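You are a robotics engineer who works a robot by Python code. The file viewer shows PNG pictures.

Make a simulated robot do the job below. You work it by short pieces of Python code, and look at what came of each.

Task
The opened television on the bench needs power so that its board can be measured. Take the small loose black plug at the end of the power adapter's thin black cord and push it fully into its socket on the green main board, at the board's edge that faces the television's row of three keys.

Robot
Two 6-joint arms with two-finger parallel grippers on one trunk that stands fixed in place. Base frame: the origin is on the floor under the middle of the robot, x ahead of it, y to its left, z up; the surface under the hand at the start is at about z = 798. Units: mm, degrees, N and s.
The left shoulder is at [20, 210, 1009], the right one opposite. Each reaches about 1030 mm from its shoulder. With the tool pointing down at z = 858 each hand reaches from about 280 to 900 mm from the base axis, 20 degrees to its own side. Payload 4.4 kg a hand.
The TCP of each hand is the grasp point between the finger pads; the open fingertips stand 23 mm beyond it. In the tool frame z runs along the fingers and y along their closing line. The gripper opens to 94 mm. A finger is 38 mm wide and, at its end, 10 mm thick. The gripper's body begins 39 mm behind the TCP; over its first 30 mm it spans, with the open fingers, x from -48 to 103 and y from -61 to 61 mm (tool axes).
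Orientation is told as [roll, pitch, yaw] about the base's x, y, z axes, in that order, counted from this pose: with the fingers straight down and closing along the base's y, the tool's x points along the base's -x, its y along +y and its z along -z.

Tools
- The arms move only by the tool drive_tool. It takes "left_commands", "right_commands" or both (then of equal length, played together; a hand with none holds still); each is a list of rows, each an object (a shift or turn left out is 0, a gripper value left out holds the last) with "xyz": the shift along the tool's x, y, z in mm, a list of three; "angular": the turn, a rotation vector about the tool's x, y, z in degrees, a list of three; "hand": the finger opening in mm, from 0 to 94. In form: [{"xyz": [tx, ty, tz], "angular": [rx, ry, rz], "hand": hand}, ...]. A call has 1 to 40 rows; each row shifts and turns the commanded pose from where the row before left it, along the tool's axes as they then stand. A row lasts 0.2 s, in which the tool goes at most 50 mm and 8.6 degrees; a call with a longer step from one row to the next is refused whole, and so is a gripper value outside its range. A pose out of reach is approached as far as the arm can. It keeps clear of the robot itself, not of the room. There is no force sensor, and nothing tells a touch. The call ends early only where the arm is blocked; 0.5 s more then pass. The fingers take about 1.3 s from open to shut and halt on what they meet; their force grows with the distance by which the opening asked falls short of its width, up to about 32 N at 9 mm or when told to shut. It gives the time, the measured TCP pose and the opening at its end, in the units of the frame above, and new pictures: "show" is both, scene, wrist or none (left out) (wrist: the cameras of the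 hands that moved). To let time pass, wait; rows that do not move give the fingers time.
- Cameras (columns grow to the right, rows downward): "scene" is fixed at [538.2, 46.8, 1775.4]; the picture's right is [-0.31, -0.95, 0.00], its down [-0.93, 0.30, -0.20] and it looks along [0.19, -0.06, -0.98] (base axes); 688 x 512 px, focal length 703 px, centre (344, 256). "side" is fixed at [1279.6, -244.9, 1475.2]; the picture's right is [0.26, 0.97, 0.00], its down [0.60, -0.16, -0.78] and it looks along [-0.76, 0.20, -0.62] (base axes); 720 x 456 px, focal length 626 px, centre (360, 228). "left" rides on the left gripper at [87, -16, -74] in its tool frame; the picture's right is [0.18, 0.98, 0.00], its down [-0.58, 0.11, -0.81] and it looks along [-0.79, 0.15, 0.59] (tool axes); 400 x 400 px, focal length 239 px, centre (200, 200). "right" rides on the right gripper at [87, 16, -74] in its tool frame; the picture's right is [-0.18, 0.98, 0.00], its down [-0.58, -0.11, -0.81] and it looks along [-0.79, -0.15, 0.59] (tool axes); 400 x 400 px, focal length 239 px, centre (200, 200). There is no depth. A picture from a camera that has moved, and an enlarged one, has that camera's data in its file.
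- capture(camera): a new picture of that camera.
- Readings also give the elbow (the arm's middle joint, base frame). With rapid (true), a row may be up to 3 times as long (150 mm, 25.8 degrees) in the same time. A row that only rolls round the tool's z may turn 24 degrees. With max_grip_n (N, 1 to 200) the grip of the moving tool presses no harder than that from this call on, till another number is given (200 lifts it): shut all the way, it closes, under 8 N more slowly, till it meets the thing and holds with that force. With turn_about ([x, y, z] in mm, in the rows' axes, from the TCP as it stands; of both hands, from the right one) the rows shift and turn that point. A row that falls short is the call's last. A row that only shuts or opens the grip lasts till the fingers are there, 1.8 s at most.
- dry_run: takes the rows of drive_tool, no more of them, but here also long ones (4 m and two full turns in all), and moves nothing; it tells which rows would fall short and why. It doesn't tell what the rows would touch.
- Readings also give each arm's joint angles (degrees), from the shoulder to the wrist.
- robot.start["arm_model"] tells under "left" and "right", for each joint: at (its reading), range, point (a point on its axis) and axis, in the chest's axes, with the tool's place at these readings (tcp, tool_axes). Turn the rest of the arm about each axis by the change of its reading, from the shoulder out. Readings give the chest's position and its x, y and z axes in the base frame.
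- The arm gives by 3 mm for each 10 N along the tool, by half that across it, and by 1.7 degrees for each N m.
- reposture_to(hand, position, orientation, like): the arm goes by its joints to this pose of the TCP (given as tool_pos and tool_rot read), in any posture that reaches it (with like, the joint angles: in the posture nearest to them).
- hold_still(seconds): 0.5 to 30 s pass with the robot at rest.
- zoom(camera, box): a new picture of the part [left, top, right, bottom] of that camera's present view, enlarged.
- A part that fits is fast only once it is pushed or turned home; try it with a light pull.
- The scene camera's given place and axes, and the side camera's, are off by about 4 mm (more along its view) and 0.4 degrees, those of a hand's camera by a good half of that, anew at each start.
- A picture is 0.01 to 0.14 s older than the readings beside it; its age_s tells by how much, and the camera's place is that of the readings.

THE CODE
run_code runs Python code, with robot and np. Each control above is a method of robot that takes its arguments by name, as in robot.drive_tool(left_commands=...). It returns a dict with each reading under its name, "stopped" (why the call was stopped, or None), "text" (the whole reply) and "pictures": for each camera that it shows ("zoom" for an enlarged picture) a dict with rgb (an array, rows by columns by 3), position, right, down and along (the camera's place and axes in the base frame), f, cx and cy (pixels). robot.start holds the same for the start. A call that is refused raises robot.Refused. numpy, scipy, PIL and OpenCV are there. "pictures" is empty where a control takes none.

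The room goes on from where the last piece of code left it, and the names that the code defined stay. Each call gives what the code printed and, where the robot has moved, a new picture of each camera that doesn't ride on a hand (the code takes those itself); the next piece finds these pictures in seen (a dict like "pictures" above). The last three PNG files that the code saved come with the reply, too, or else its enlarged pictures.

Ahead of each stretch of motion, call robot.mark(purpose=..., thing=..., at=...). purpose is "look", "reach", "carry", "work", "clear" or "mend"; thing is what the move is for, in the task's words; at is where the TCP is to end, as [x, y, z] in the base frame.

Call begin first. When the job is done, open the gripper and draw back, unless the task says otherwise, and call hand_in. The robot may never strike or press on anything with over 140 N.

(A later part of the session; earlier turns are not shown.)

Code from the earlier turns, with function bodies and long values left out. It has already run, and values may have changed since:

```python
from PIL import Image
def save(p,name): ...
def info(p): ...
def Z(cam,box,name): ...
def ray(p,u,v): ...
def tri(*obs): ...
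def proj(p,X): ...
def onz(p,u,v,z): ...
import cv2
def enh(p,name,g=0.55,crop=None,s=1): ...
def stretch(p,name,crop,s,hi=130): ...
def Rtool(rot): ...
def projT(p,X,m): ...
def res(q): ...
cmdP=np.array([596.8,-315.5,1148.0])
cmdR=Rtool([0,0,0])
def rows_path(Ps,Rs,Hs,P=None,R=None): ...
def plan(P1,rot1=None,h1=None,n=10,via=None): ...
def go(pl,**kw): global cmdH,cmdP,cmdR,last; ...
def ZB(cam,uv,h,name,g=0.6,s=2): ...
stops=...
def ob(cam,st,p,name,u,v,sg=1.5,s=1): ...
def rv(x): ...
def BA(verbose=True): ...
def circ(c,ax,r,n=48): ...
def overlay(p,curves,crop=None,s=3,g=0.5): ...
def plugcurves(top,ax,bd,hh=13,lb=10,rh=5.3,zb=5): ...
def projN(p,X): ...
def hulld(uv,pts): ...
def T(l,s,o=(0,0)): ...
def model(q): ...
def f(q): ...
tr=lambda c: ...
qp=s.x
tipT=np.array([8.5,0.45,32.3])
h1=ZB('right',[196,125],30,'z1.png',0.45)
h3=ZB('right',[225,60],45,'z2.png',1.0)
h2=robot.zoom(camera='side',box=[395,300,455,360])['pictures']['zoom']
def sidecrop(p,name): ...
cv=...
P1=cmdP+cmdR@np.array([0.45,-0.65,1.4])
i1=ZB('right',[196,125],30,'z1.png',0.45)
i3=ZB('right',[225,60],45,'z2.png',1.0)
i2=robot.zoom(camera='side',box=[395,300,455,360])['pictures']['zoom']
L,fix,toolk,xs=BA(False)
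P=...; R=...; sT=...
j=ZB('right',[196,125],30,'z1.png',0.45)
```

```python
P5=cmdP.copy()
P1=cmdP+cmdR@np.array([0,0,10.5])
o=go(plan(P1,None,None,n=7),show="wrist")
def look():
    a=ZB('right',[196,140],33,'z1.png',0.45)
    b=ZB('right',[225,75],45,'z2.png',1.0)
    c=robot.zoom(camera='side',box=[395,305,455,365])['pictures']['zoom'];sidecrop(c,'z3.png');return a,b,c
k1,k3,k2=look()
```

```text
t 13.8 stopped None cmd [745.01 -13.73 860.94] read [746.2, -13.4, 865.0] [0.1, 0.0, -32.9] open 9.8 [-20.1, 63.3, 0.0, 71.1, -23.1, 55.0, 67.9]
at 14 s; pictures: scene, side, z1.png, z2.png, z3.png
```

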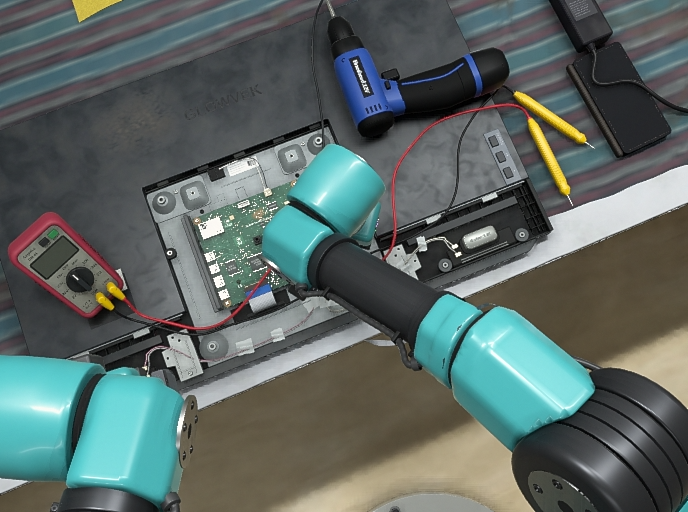

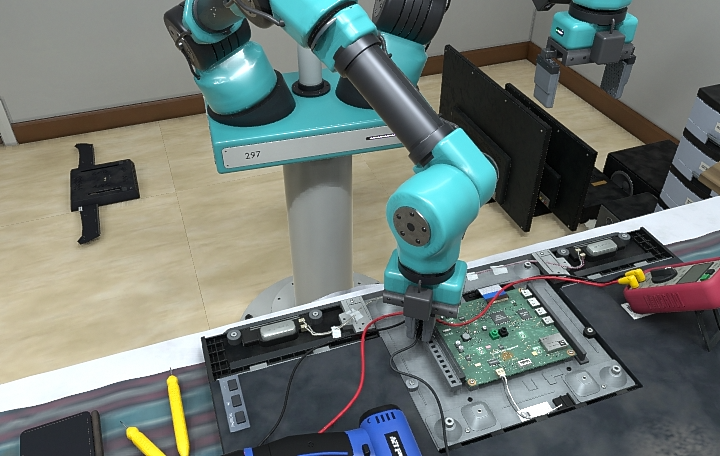

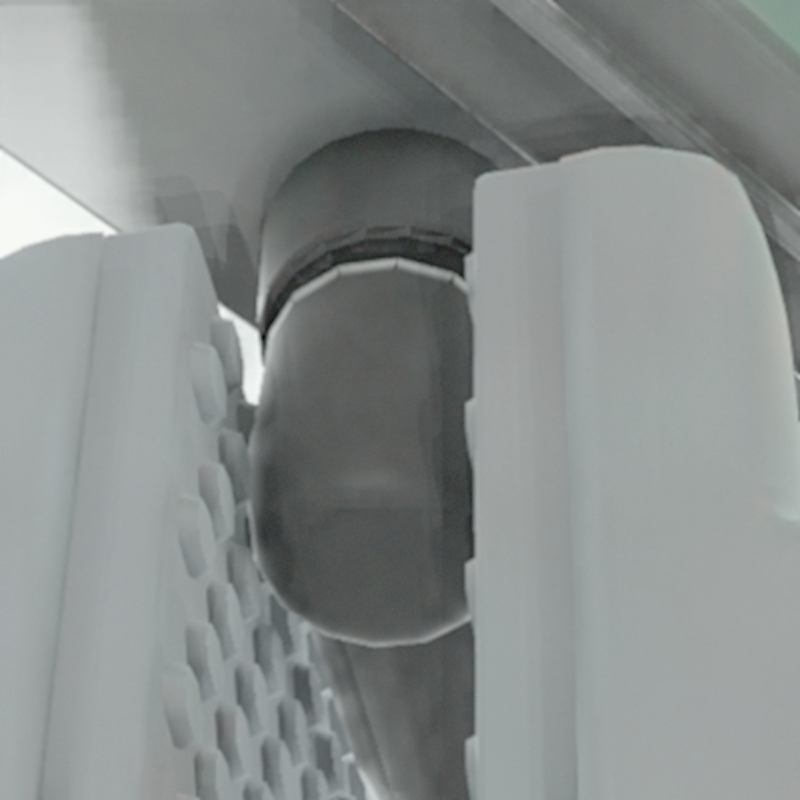

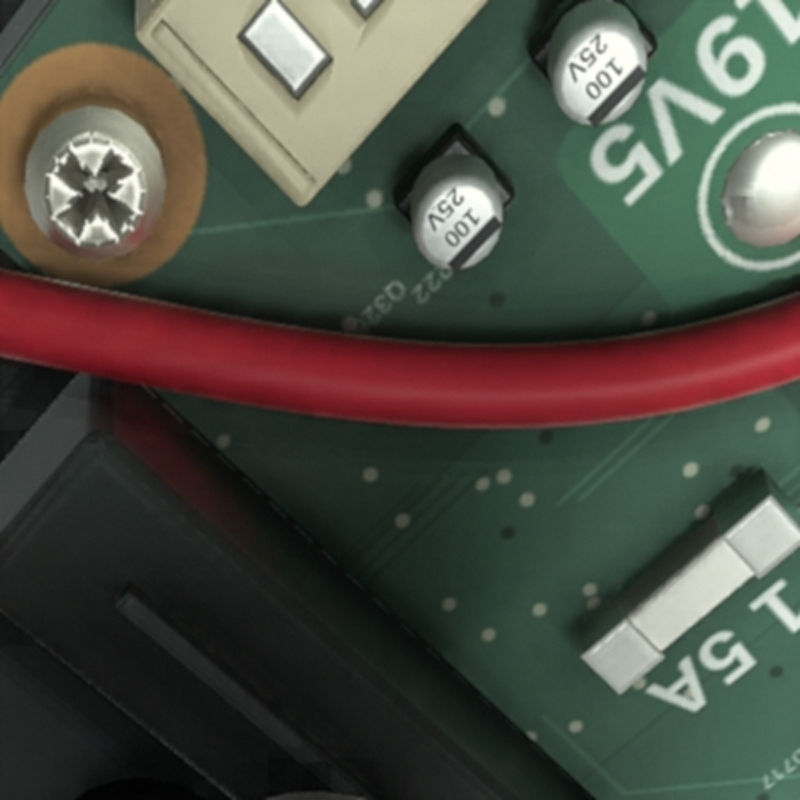

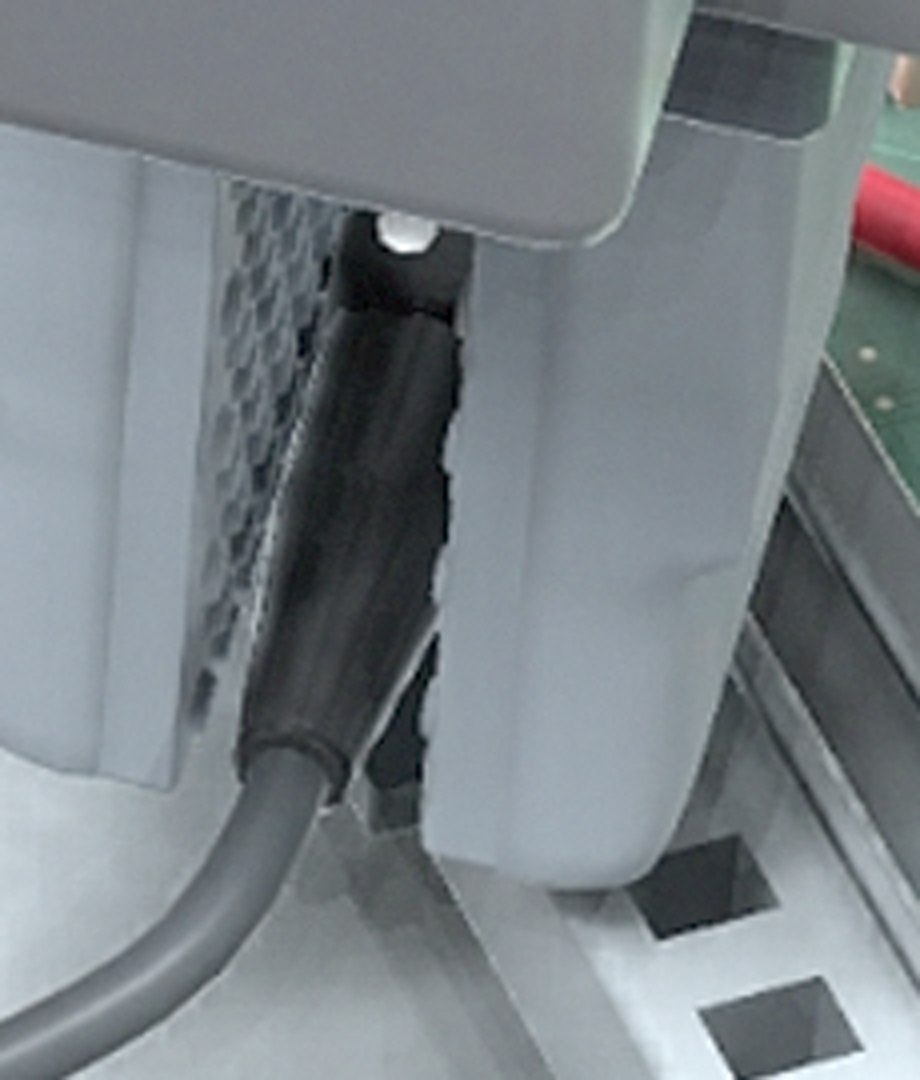

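```python
stops.append(dict(P=np.array([745.6,-13.2,864.9]),R=Rtool([0.03,0.0,-32.97]),h=9.4/2))
for n,uv in dict(scr=(95,187),tp=(776,187),cap1=(459,222),cap2=(601,75),k1=(286,46),fu1=(622,655),fu2=(764,534)).items(): ob('hand',6,k3,n,*uv,sg=3,s=2)
ob('side',6,k2,'F--',230+169/4,60+790/4,1.5);ob('side',6,k2,'F-+',230+424/4,60+852/4,1.5)
L,fix,toolk,xs=BA(False)
P,R,_=toolk(6);print(P.round(2),'sock in tool',(R.T@(L['sock']-P)).round(2))
P1=cmdP+cmdR@np.array([0,0,4.0])
o=go(plan(P1,None,None,n=4),show="wrist")
m1,m3,m2=look()
```

```text
[745.64 -13.04 865.11] sock in tool [ 8.54  0.42 26.63]
t 14.7 stopped None cmd [745.01 -13.73 856.94] read [746.8, -13.0, 865.0] [0.2, 0.2, -32.9] open 9.8 [-20.0, 63.4, 0.0, 71.0, -23.0, 55.0, 67.8]
at 15 s; pictures: scene, side, z1.png, z2.png, z3.png
```

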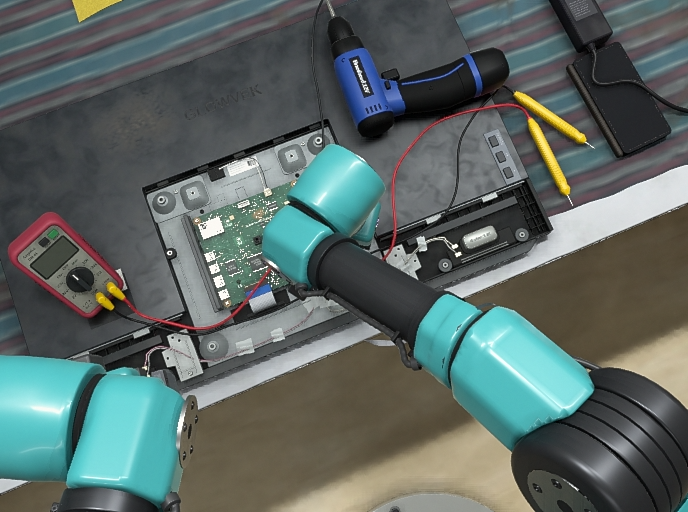

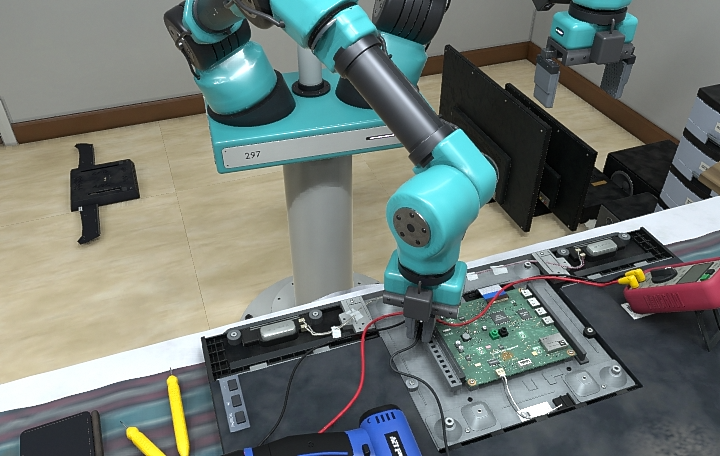

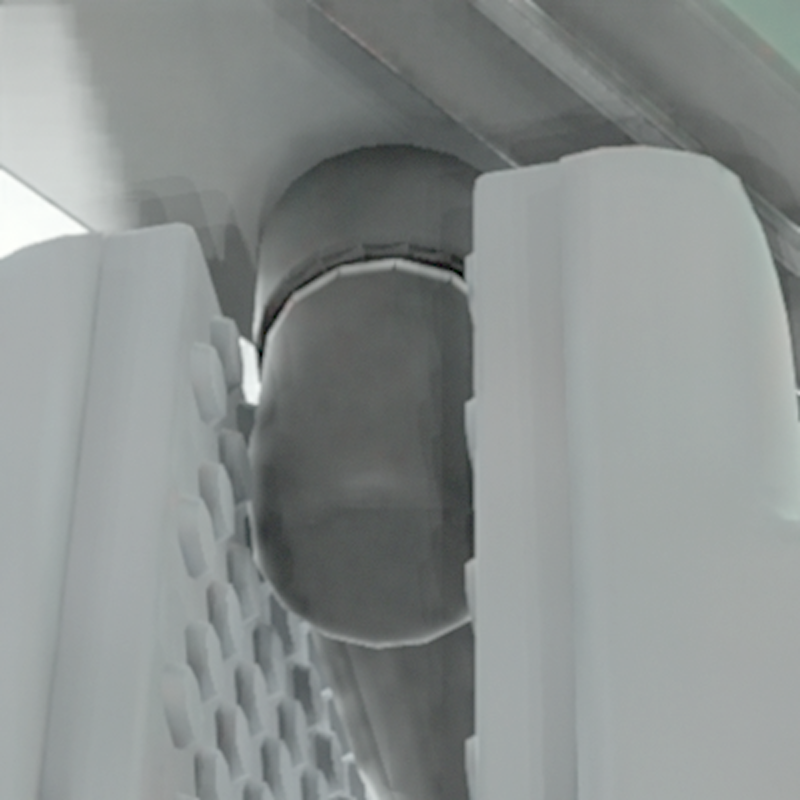

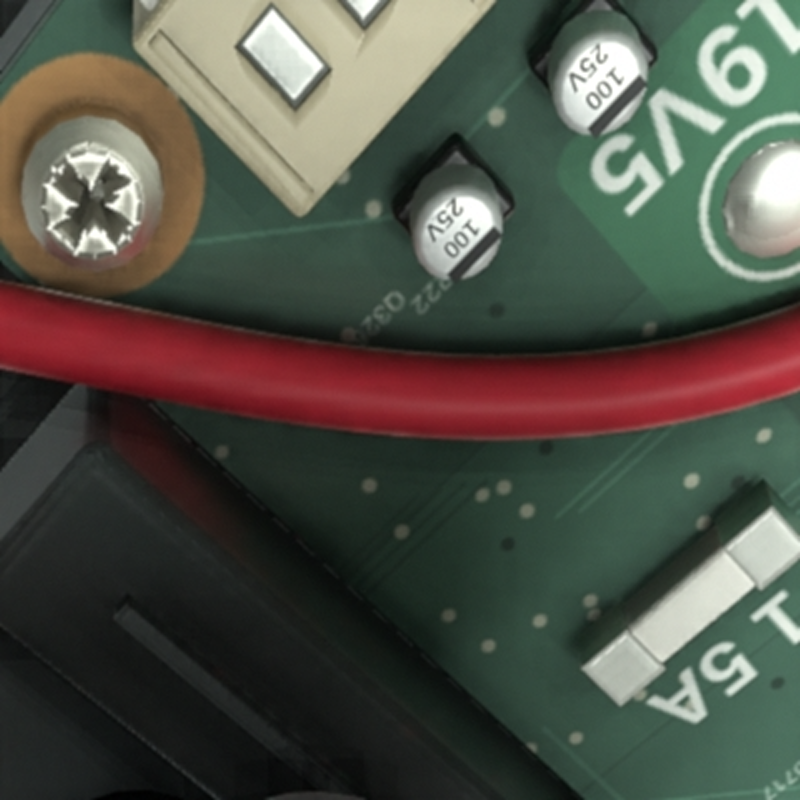

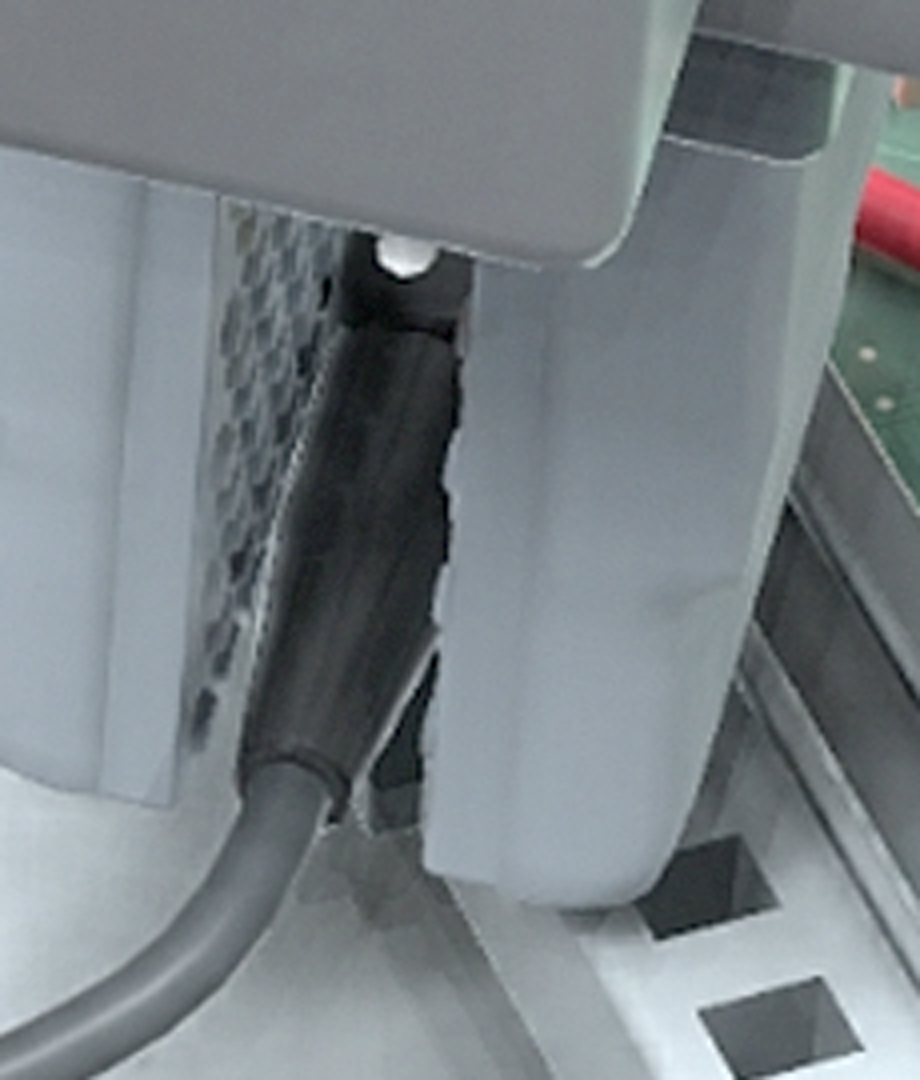

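```python
stops.append(dict(P=np.array([745.9,-13.0,864.1]),R=Rtool([0.1,0.2,-32.97]),h=9.4/2))
for n,uv in dict(scr=(93,199),tp=(777,197),cap1=(458,232),cap2=(601,85),k1=(284,56),fu1=(623,666),fu2=(766,545)).items(): ob('hand',7,m3,n,*uv,sg=3,s=2)
ob('side',7,m2,'F--',230+169/4,60+808/4,1.5);ob('side',7,m2,'F-+',230+424/4,60+870/4,1.5)
L,fix,toolk,xs=BA(False)
for k in (6,7):
    P,R,_=toolk(k);print(P.round(2),'sock in tool',(R.T@(L['sock']-P)).round(2))
P1=cmdP+cmdR@np.array([0,0,2.0])
o=go(plan(P1,None,None,n=3),show="wrist")
n1,n3,n2=look()
def gray(p): return cv2.cvtColor(np.asarray(p['rgb']).astype('uint8'),cv2.COLOR_RGB2GRAY).astype('float32')
def shift(a,b,box):
    A=gray(a)[box[1]:box[3],box[0]:box[2]];r_=cv2.matchTemplate(gray(b),A,cv2.TM_CCOEFF_NORMED)
    y,x=np.unravel_index(r_.argmax(),r_.shape)
    sub=lambda l,c,r:0.5*(l-r)/(l-2*c+r)
    return round(float(x+sub(*r_[y,x-1:x+2])-box[0]),2),round(float(y+sub(*r_[y-1:y+2,x])-box[1]),2),round(float(r_.max()),2)
for a,b in ((k1,m1),(m1,n1)): print('socket base',shift(a,b,[135,55,232,105]),'plug top',shift(a,b,[135,290,230,335]))
```

```text
[745.68 -13.03 865.12] sock in tool [ 8.54  0.42 26.62]
[745.75 -13.03 864.05] sock in tool [ 8.51  0.34 25.58]
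t 15.5 stopped None cmd [745.01 -13.73 854.94] read [746.7, -13.0, 864.9] [0.4, 0.0, -32.9] open 9.8 [-20.0, 63.3, 0.0, 71.3, -23.1, 54.5, 67.9]
socket base (-1.5, 8.02, 0.99) plug top (0.01, 0.24, 0.99)
socket base (-1.02, 0.87, 0.99) plug top (0.23, 0.36, 0.98)
at 16 s; pictures: scene, side, z1.png, z2.png, z3.png
```

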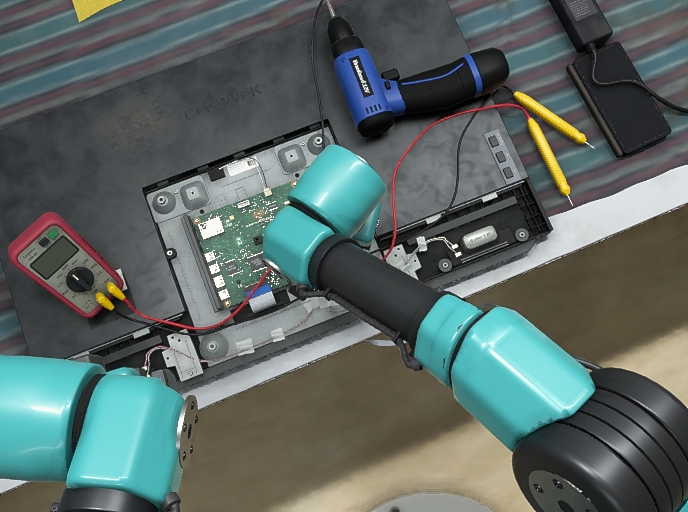

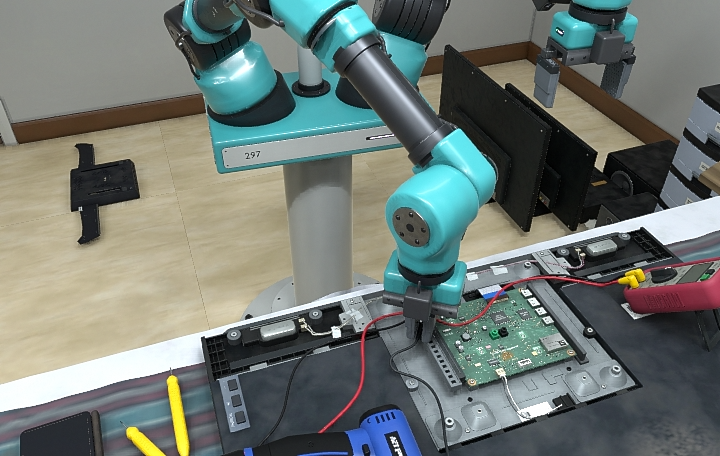

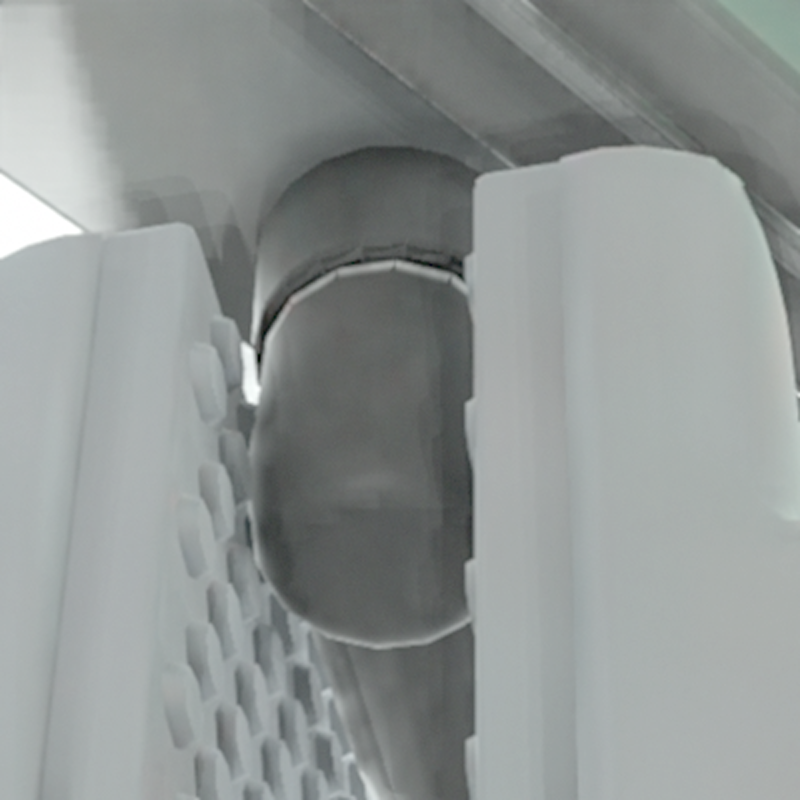

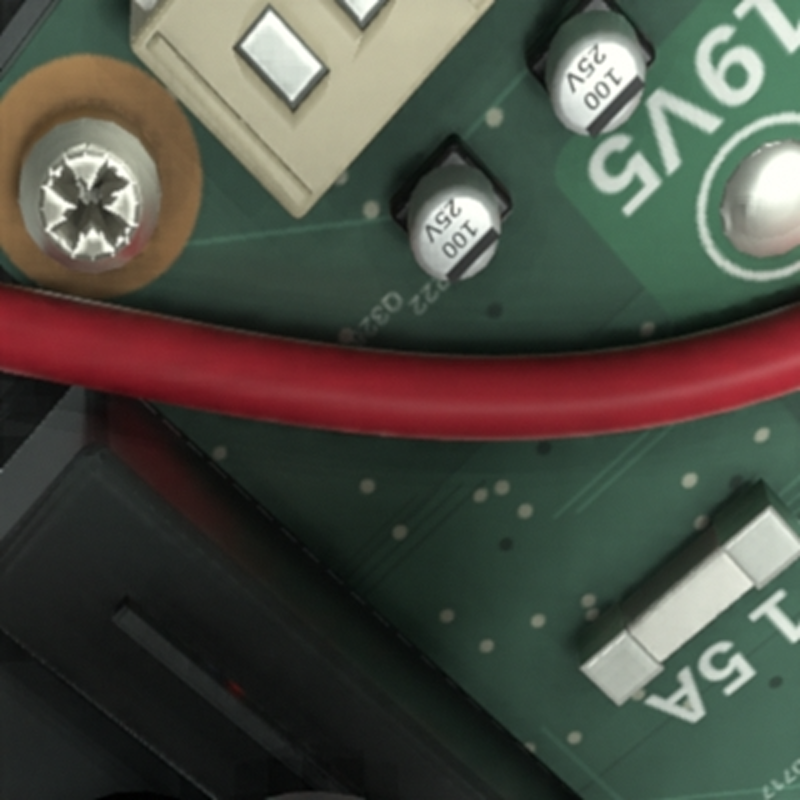

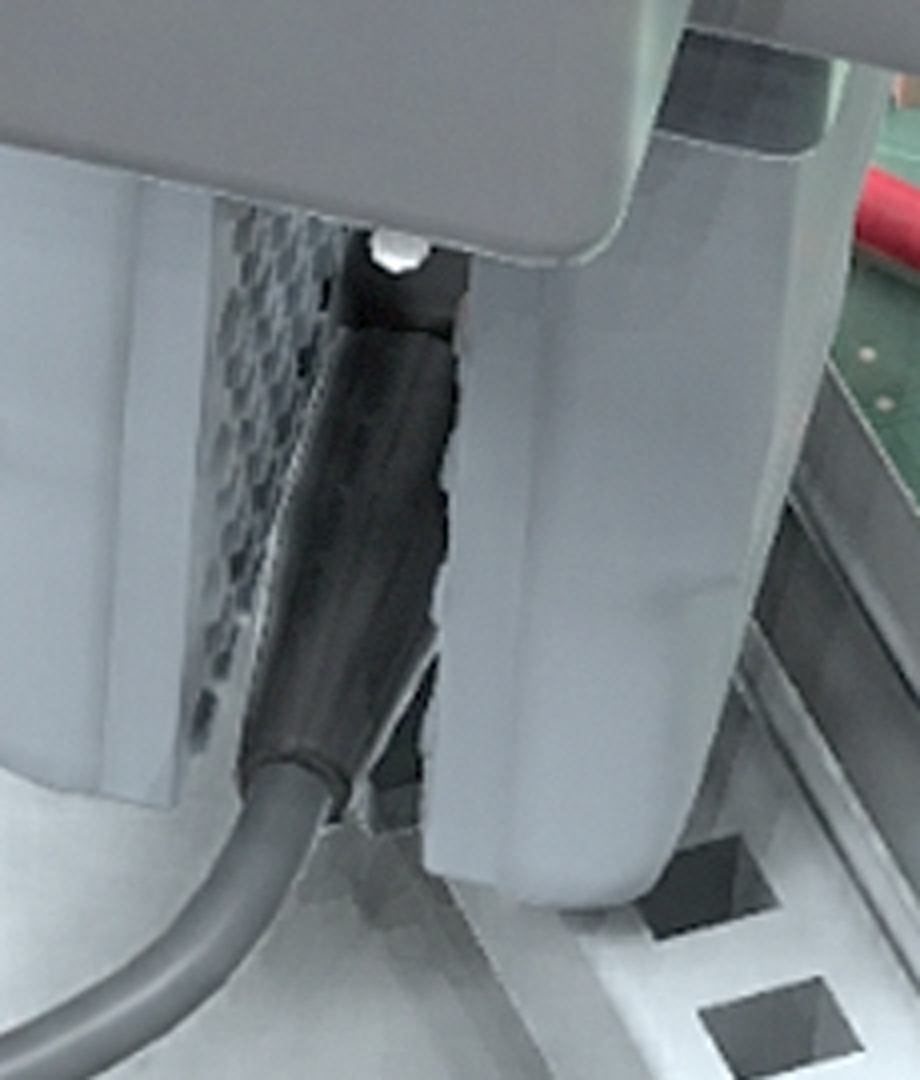

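```python
P1=cmdP.copy();P1[2]=864.8
robot.mark(purpose="work",thing="light pull to check the plug holds in its socket",at=P1.round(1).tolist())
o=go(plan(P1,None,None,n=5),show="wrist")
p1,p3,p2=look()
print('socket base',shift(n1,p1,[135,55,232,105]),'plug top',shift(n1,p1,[135,290,230,335]))
```

```text
t 16.6 stopped None cmd [745.01 -13.73 864.8 ] read [746.8, -12.9, 864.9] [0.0, 0.0, -32.8] open 9.8 [-20.1, 63.4, 0.0, 71.0, -23.1, 54.9, 67.9]
socket base (-0.24, 0.17, 0.99) plug top (-0.0, 0.2, 0.99)
at 17 s; pictures: scene, side, z1.png, z2.png, z3.png
```

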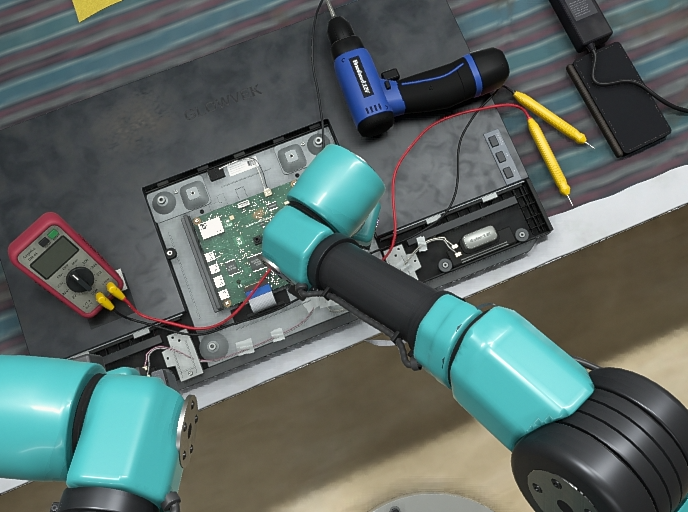

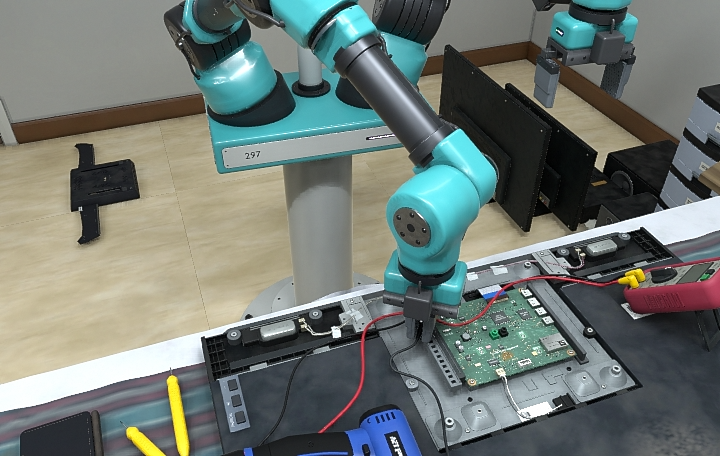

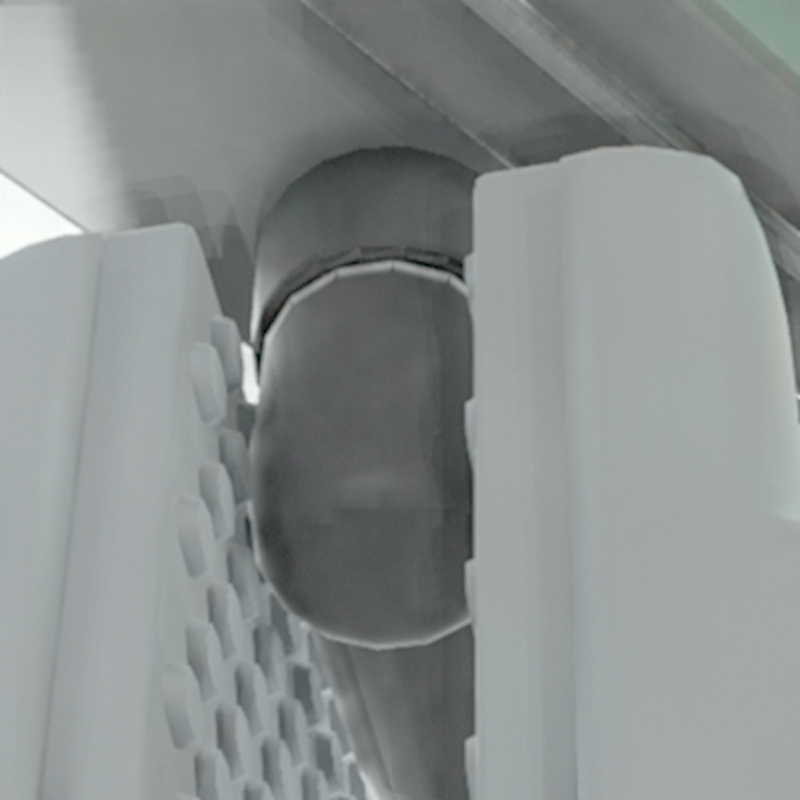

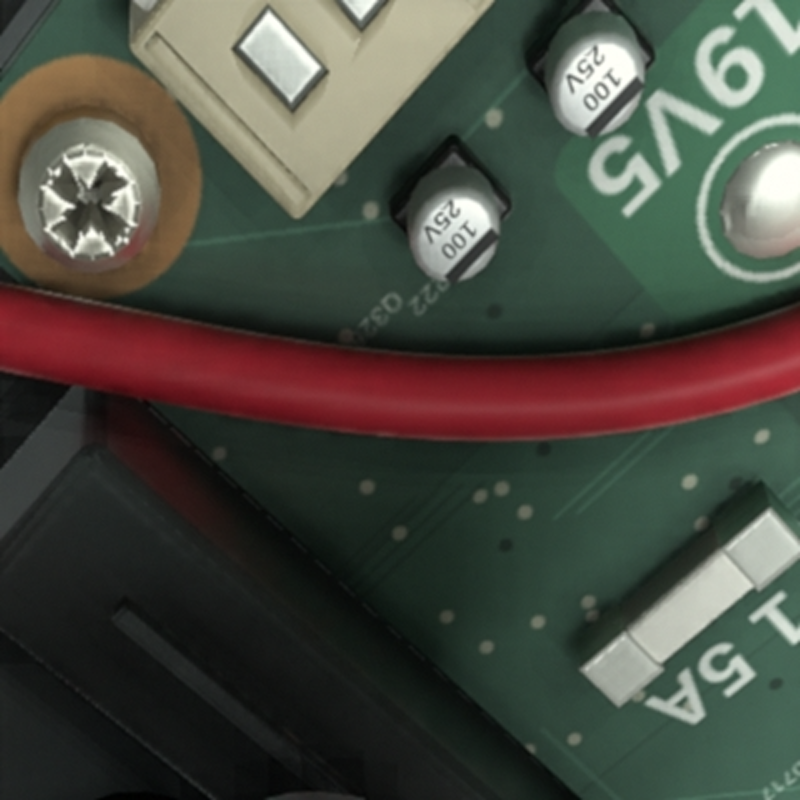

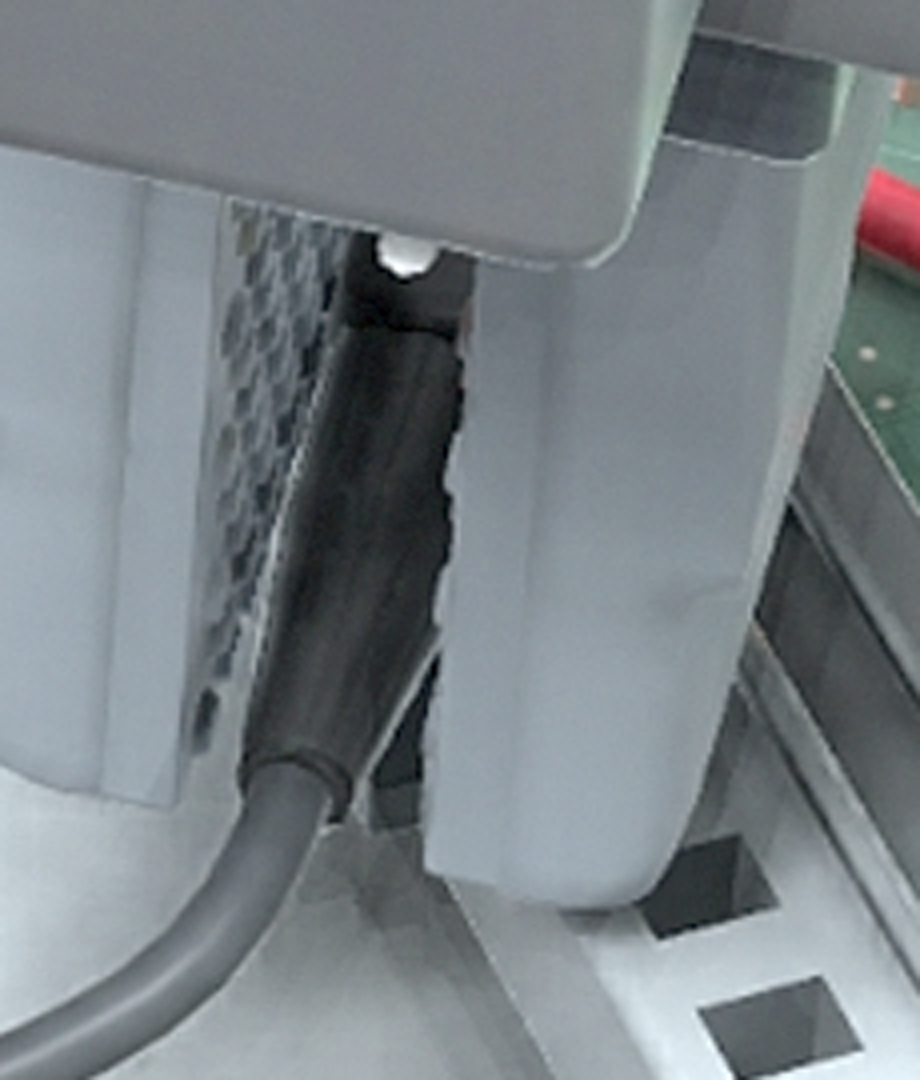

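```python
robot.mark(purpose="clear",thing="small black plug",at=[660,-190,1050])
rows=[{"xyz":[0,0,0.9]},{"hand":26}]
cmdP=cmdP+cmdR@np.array([0,0,0.9])
o=go((rows,cmdP,cmdR,26),show="wrist")
q1,q3,q2=look()
print('socket base',shift(p1,q1,[135,55,232,105]),'plug top',shift(p1,q1,[150,295,225,335]))
```

```text
t 17.5 stopped None cmd [745.01 -13.73 863.9 ] read [746.4, -14.8, 863.1] [0.1, 0.1, -32.9] open 26.3 [-19.9, 63.3, 0.0, 71.2, -23.0, 54.8, 67.8]
socket base (15.6, 0.77, 0.97) plug top (18.55, 4.56, 0.78)
at 17 s; pictures: scene, side, z1.png, z2.png, z3.png
```

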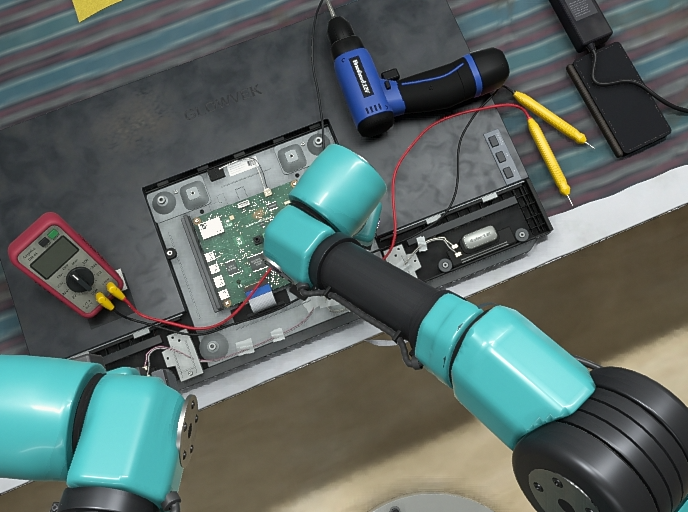

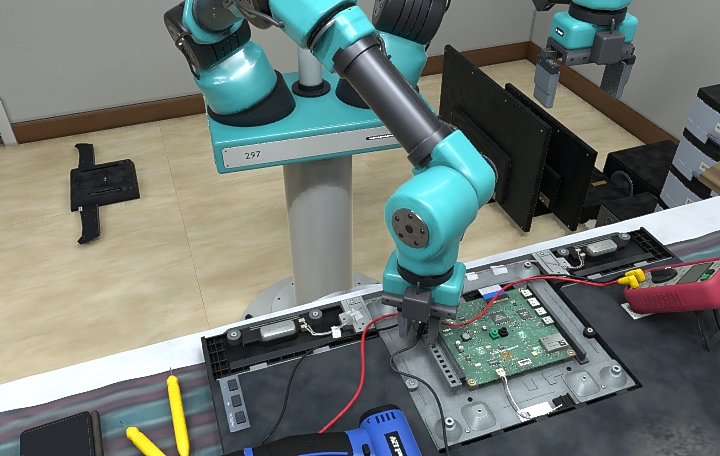

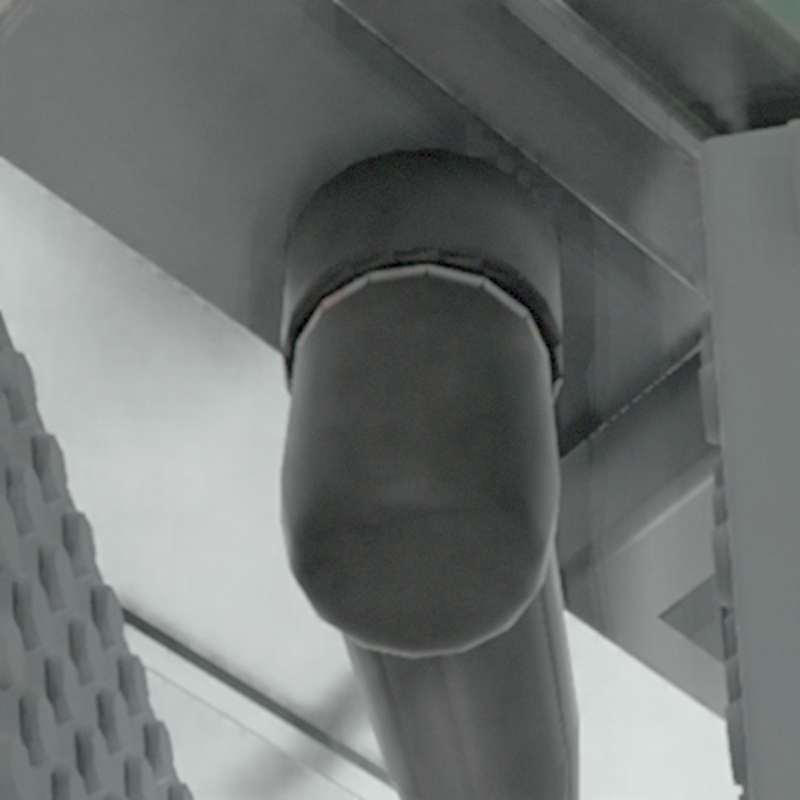

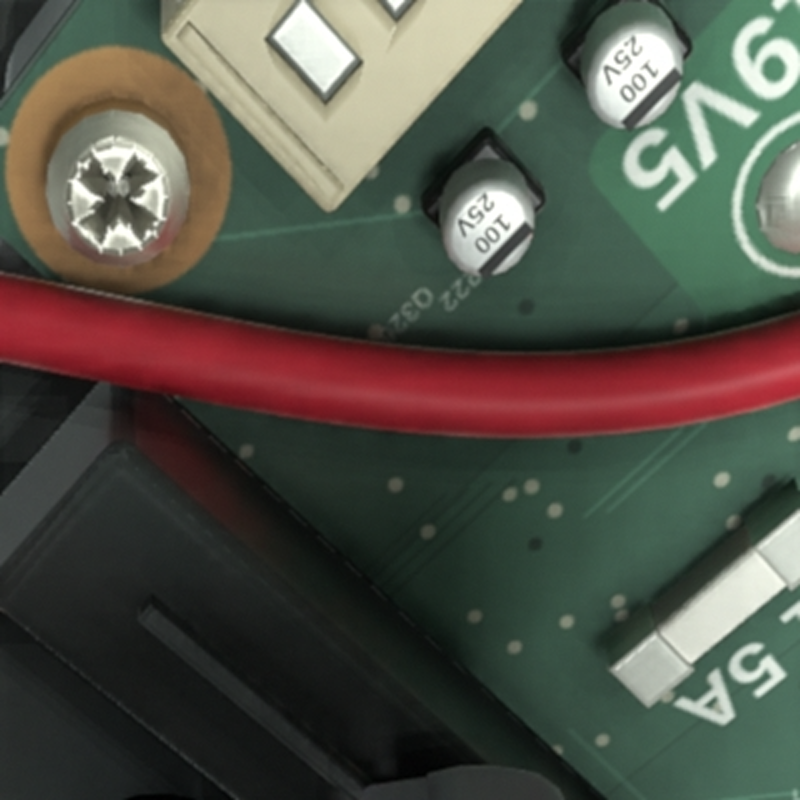

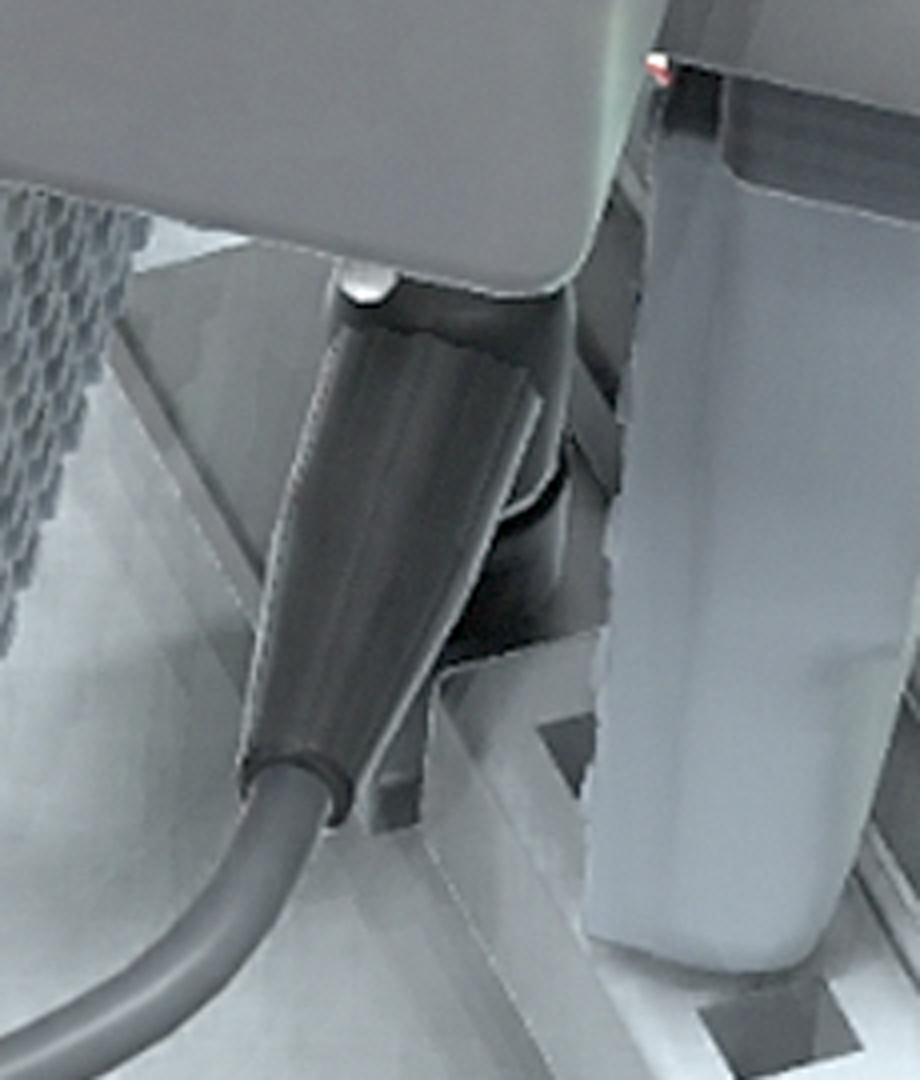

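```python
Pe=np.array([660,-200,1050.])
robot.mark(purpose="clear",thing="small black plug",at=Pe.tolist())
pl=plan(Pe,[0,0,-20],94,n=13,via=[[cmdP[0],cmdP[1],940],[cmdP[0],cmdP[1]-10,1020]])
for i in range(3): pl[0][i].pop('hand')
print(max(np.linalg.norm(x['xyz']) for x in pl[0]))
o=go(pl)
r1=robot.zoom(camera='scene',box=[300,205,370,275])['pictures']['zoom'];enh(r1,'z1.png',0.7)
r2=robot.zoom(camera='side',box=[395,300,455,360])['pictures']['zoom'];enh(r2,'z2.png',0.7)
r3=ZB('right',np.clip(proj(robot.capture(camera='right')['pictures']['right'],L['sock']),25,375),25,'z3.png',0.6)
```

```text
39.126807232256276
t 20.5 stopped None cmd [ 660. -200. 1050.] read [659.4, -198.6, 1053.1] [0.2, 0.2, -19.9] open 92.9 [-13.4, 34.7, 0.0, 90.2, -21.9, 61.8, 44.8]
at 20 s; pictures: scene, side, z1.png, z2.png, z3.png
```

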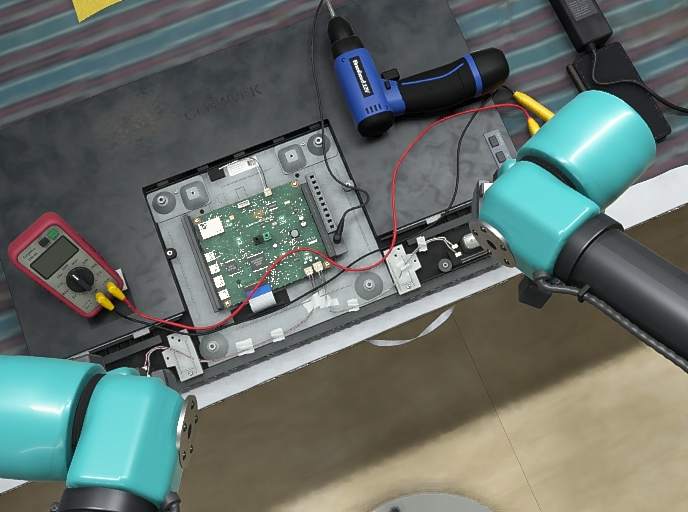

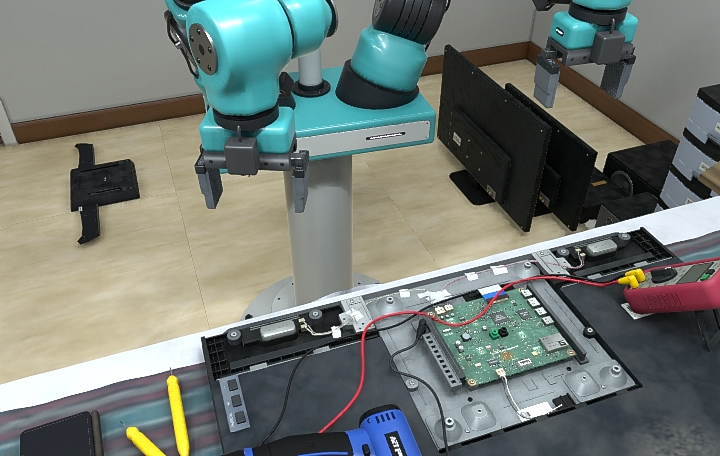

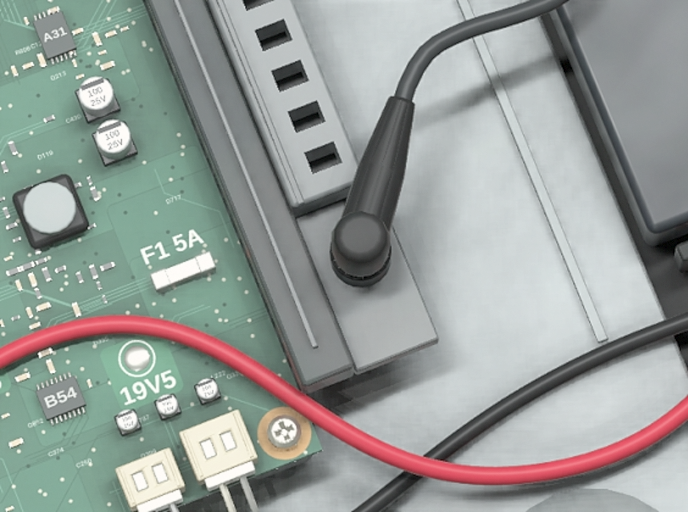

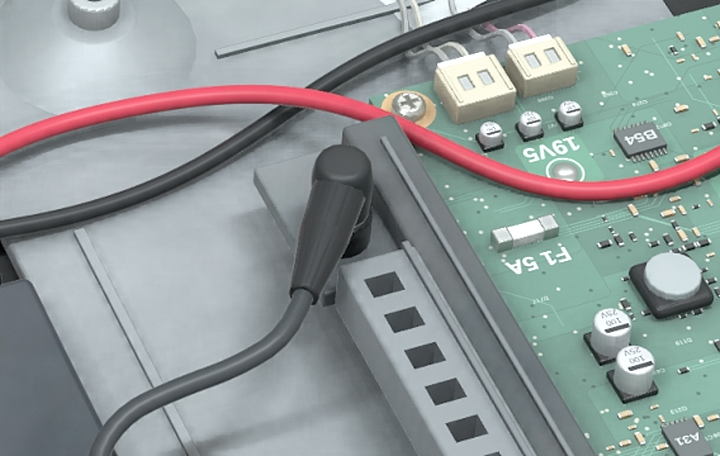

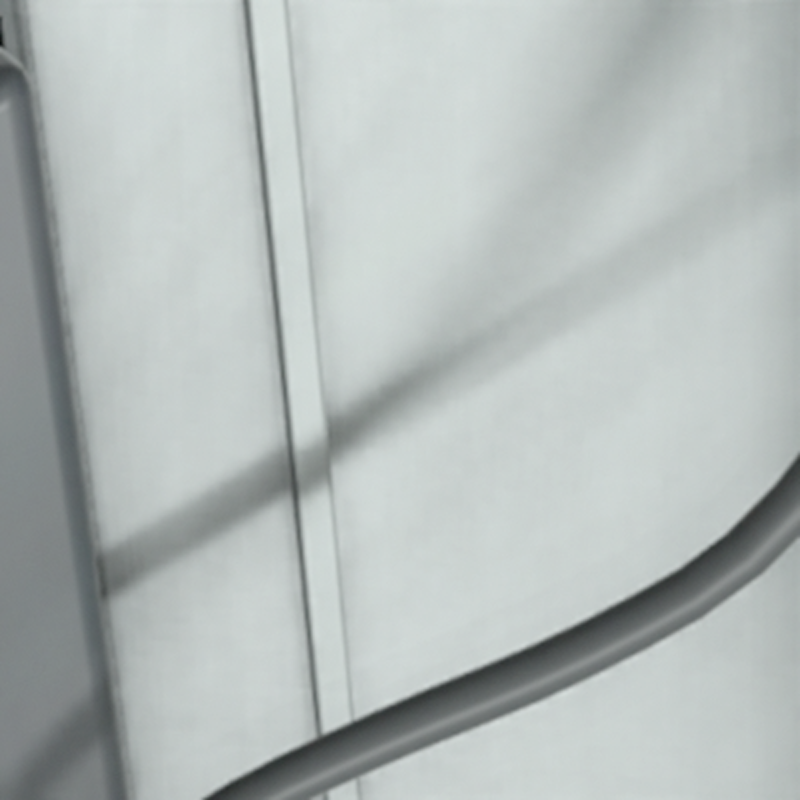

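```python
top=np.array([L['sock'][0],L['sock'][1],L['sock'][2]+qp[7]+0.2])
head,bar=model(np.r_[top,0,0,qp[5:]])
cv=[(c,(0,255,0)) for c in head]
ims=[overlay(fix('scene',None,r1),cv,[300,180,430,310],5),overlay(fix('side',None,r2),cv,[280,135,410,265],5)]
Image.fromarray(np.hstack(ims)).save('z1.png')
print(tri((fix('scene',None,r1),361.5,235),(fix('side',None,r2),342.5,163)),L['sock'])
```

```text
(array([739. ,  -8.5, 850.6]), [0.04, 0.04]) [738.74574213  -8.01778452 838.50120661]
at 20 s; pictures: z1.png
```

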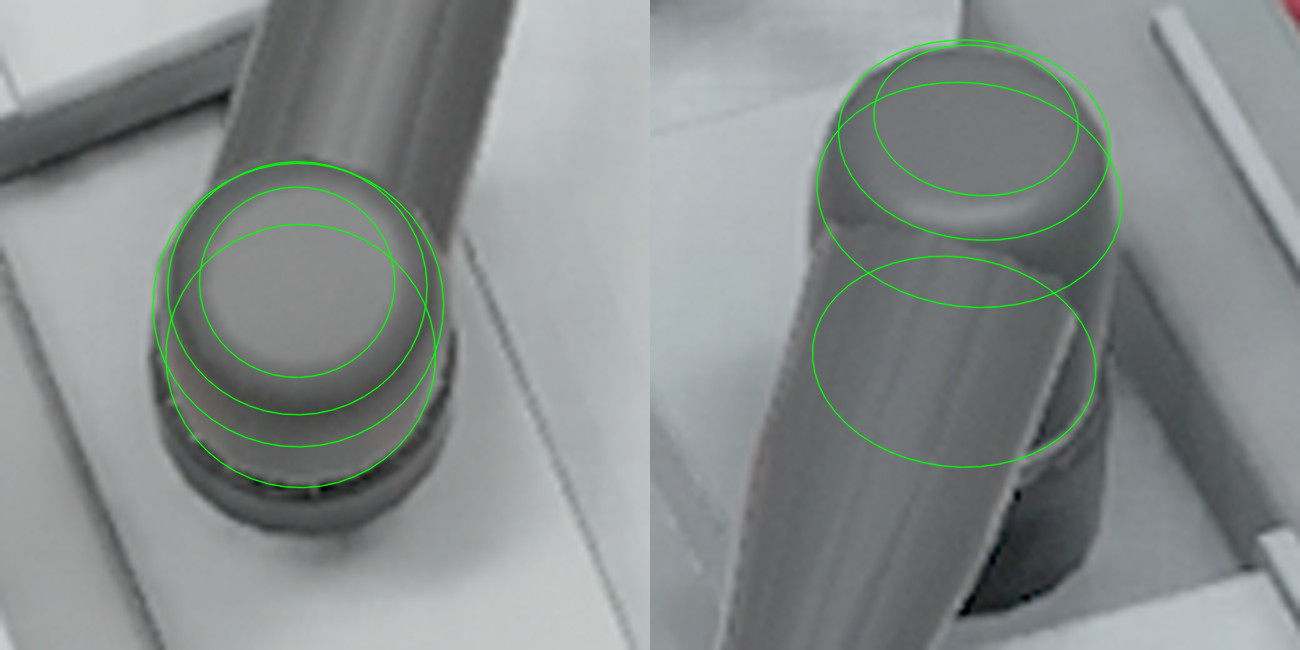

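Request:
hand_in()

```text
Handed in.
```

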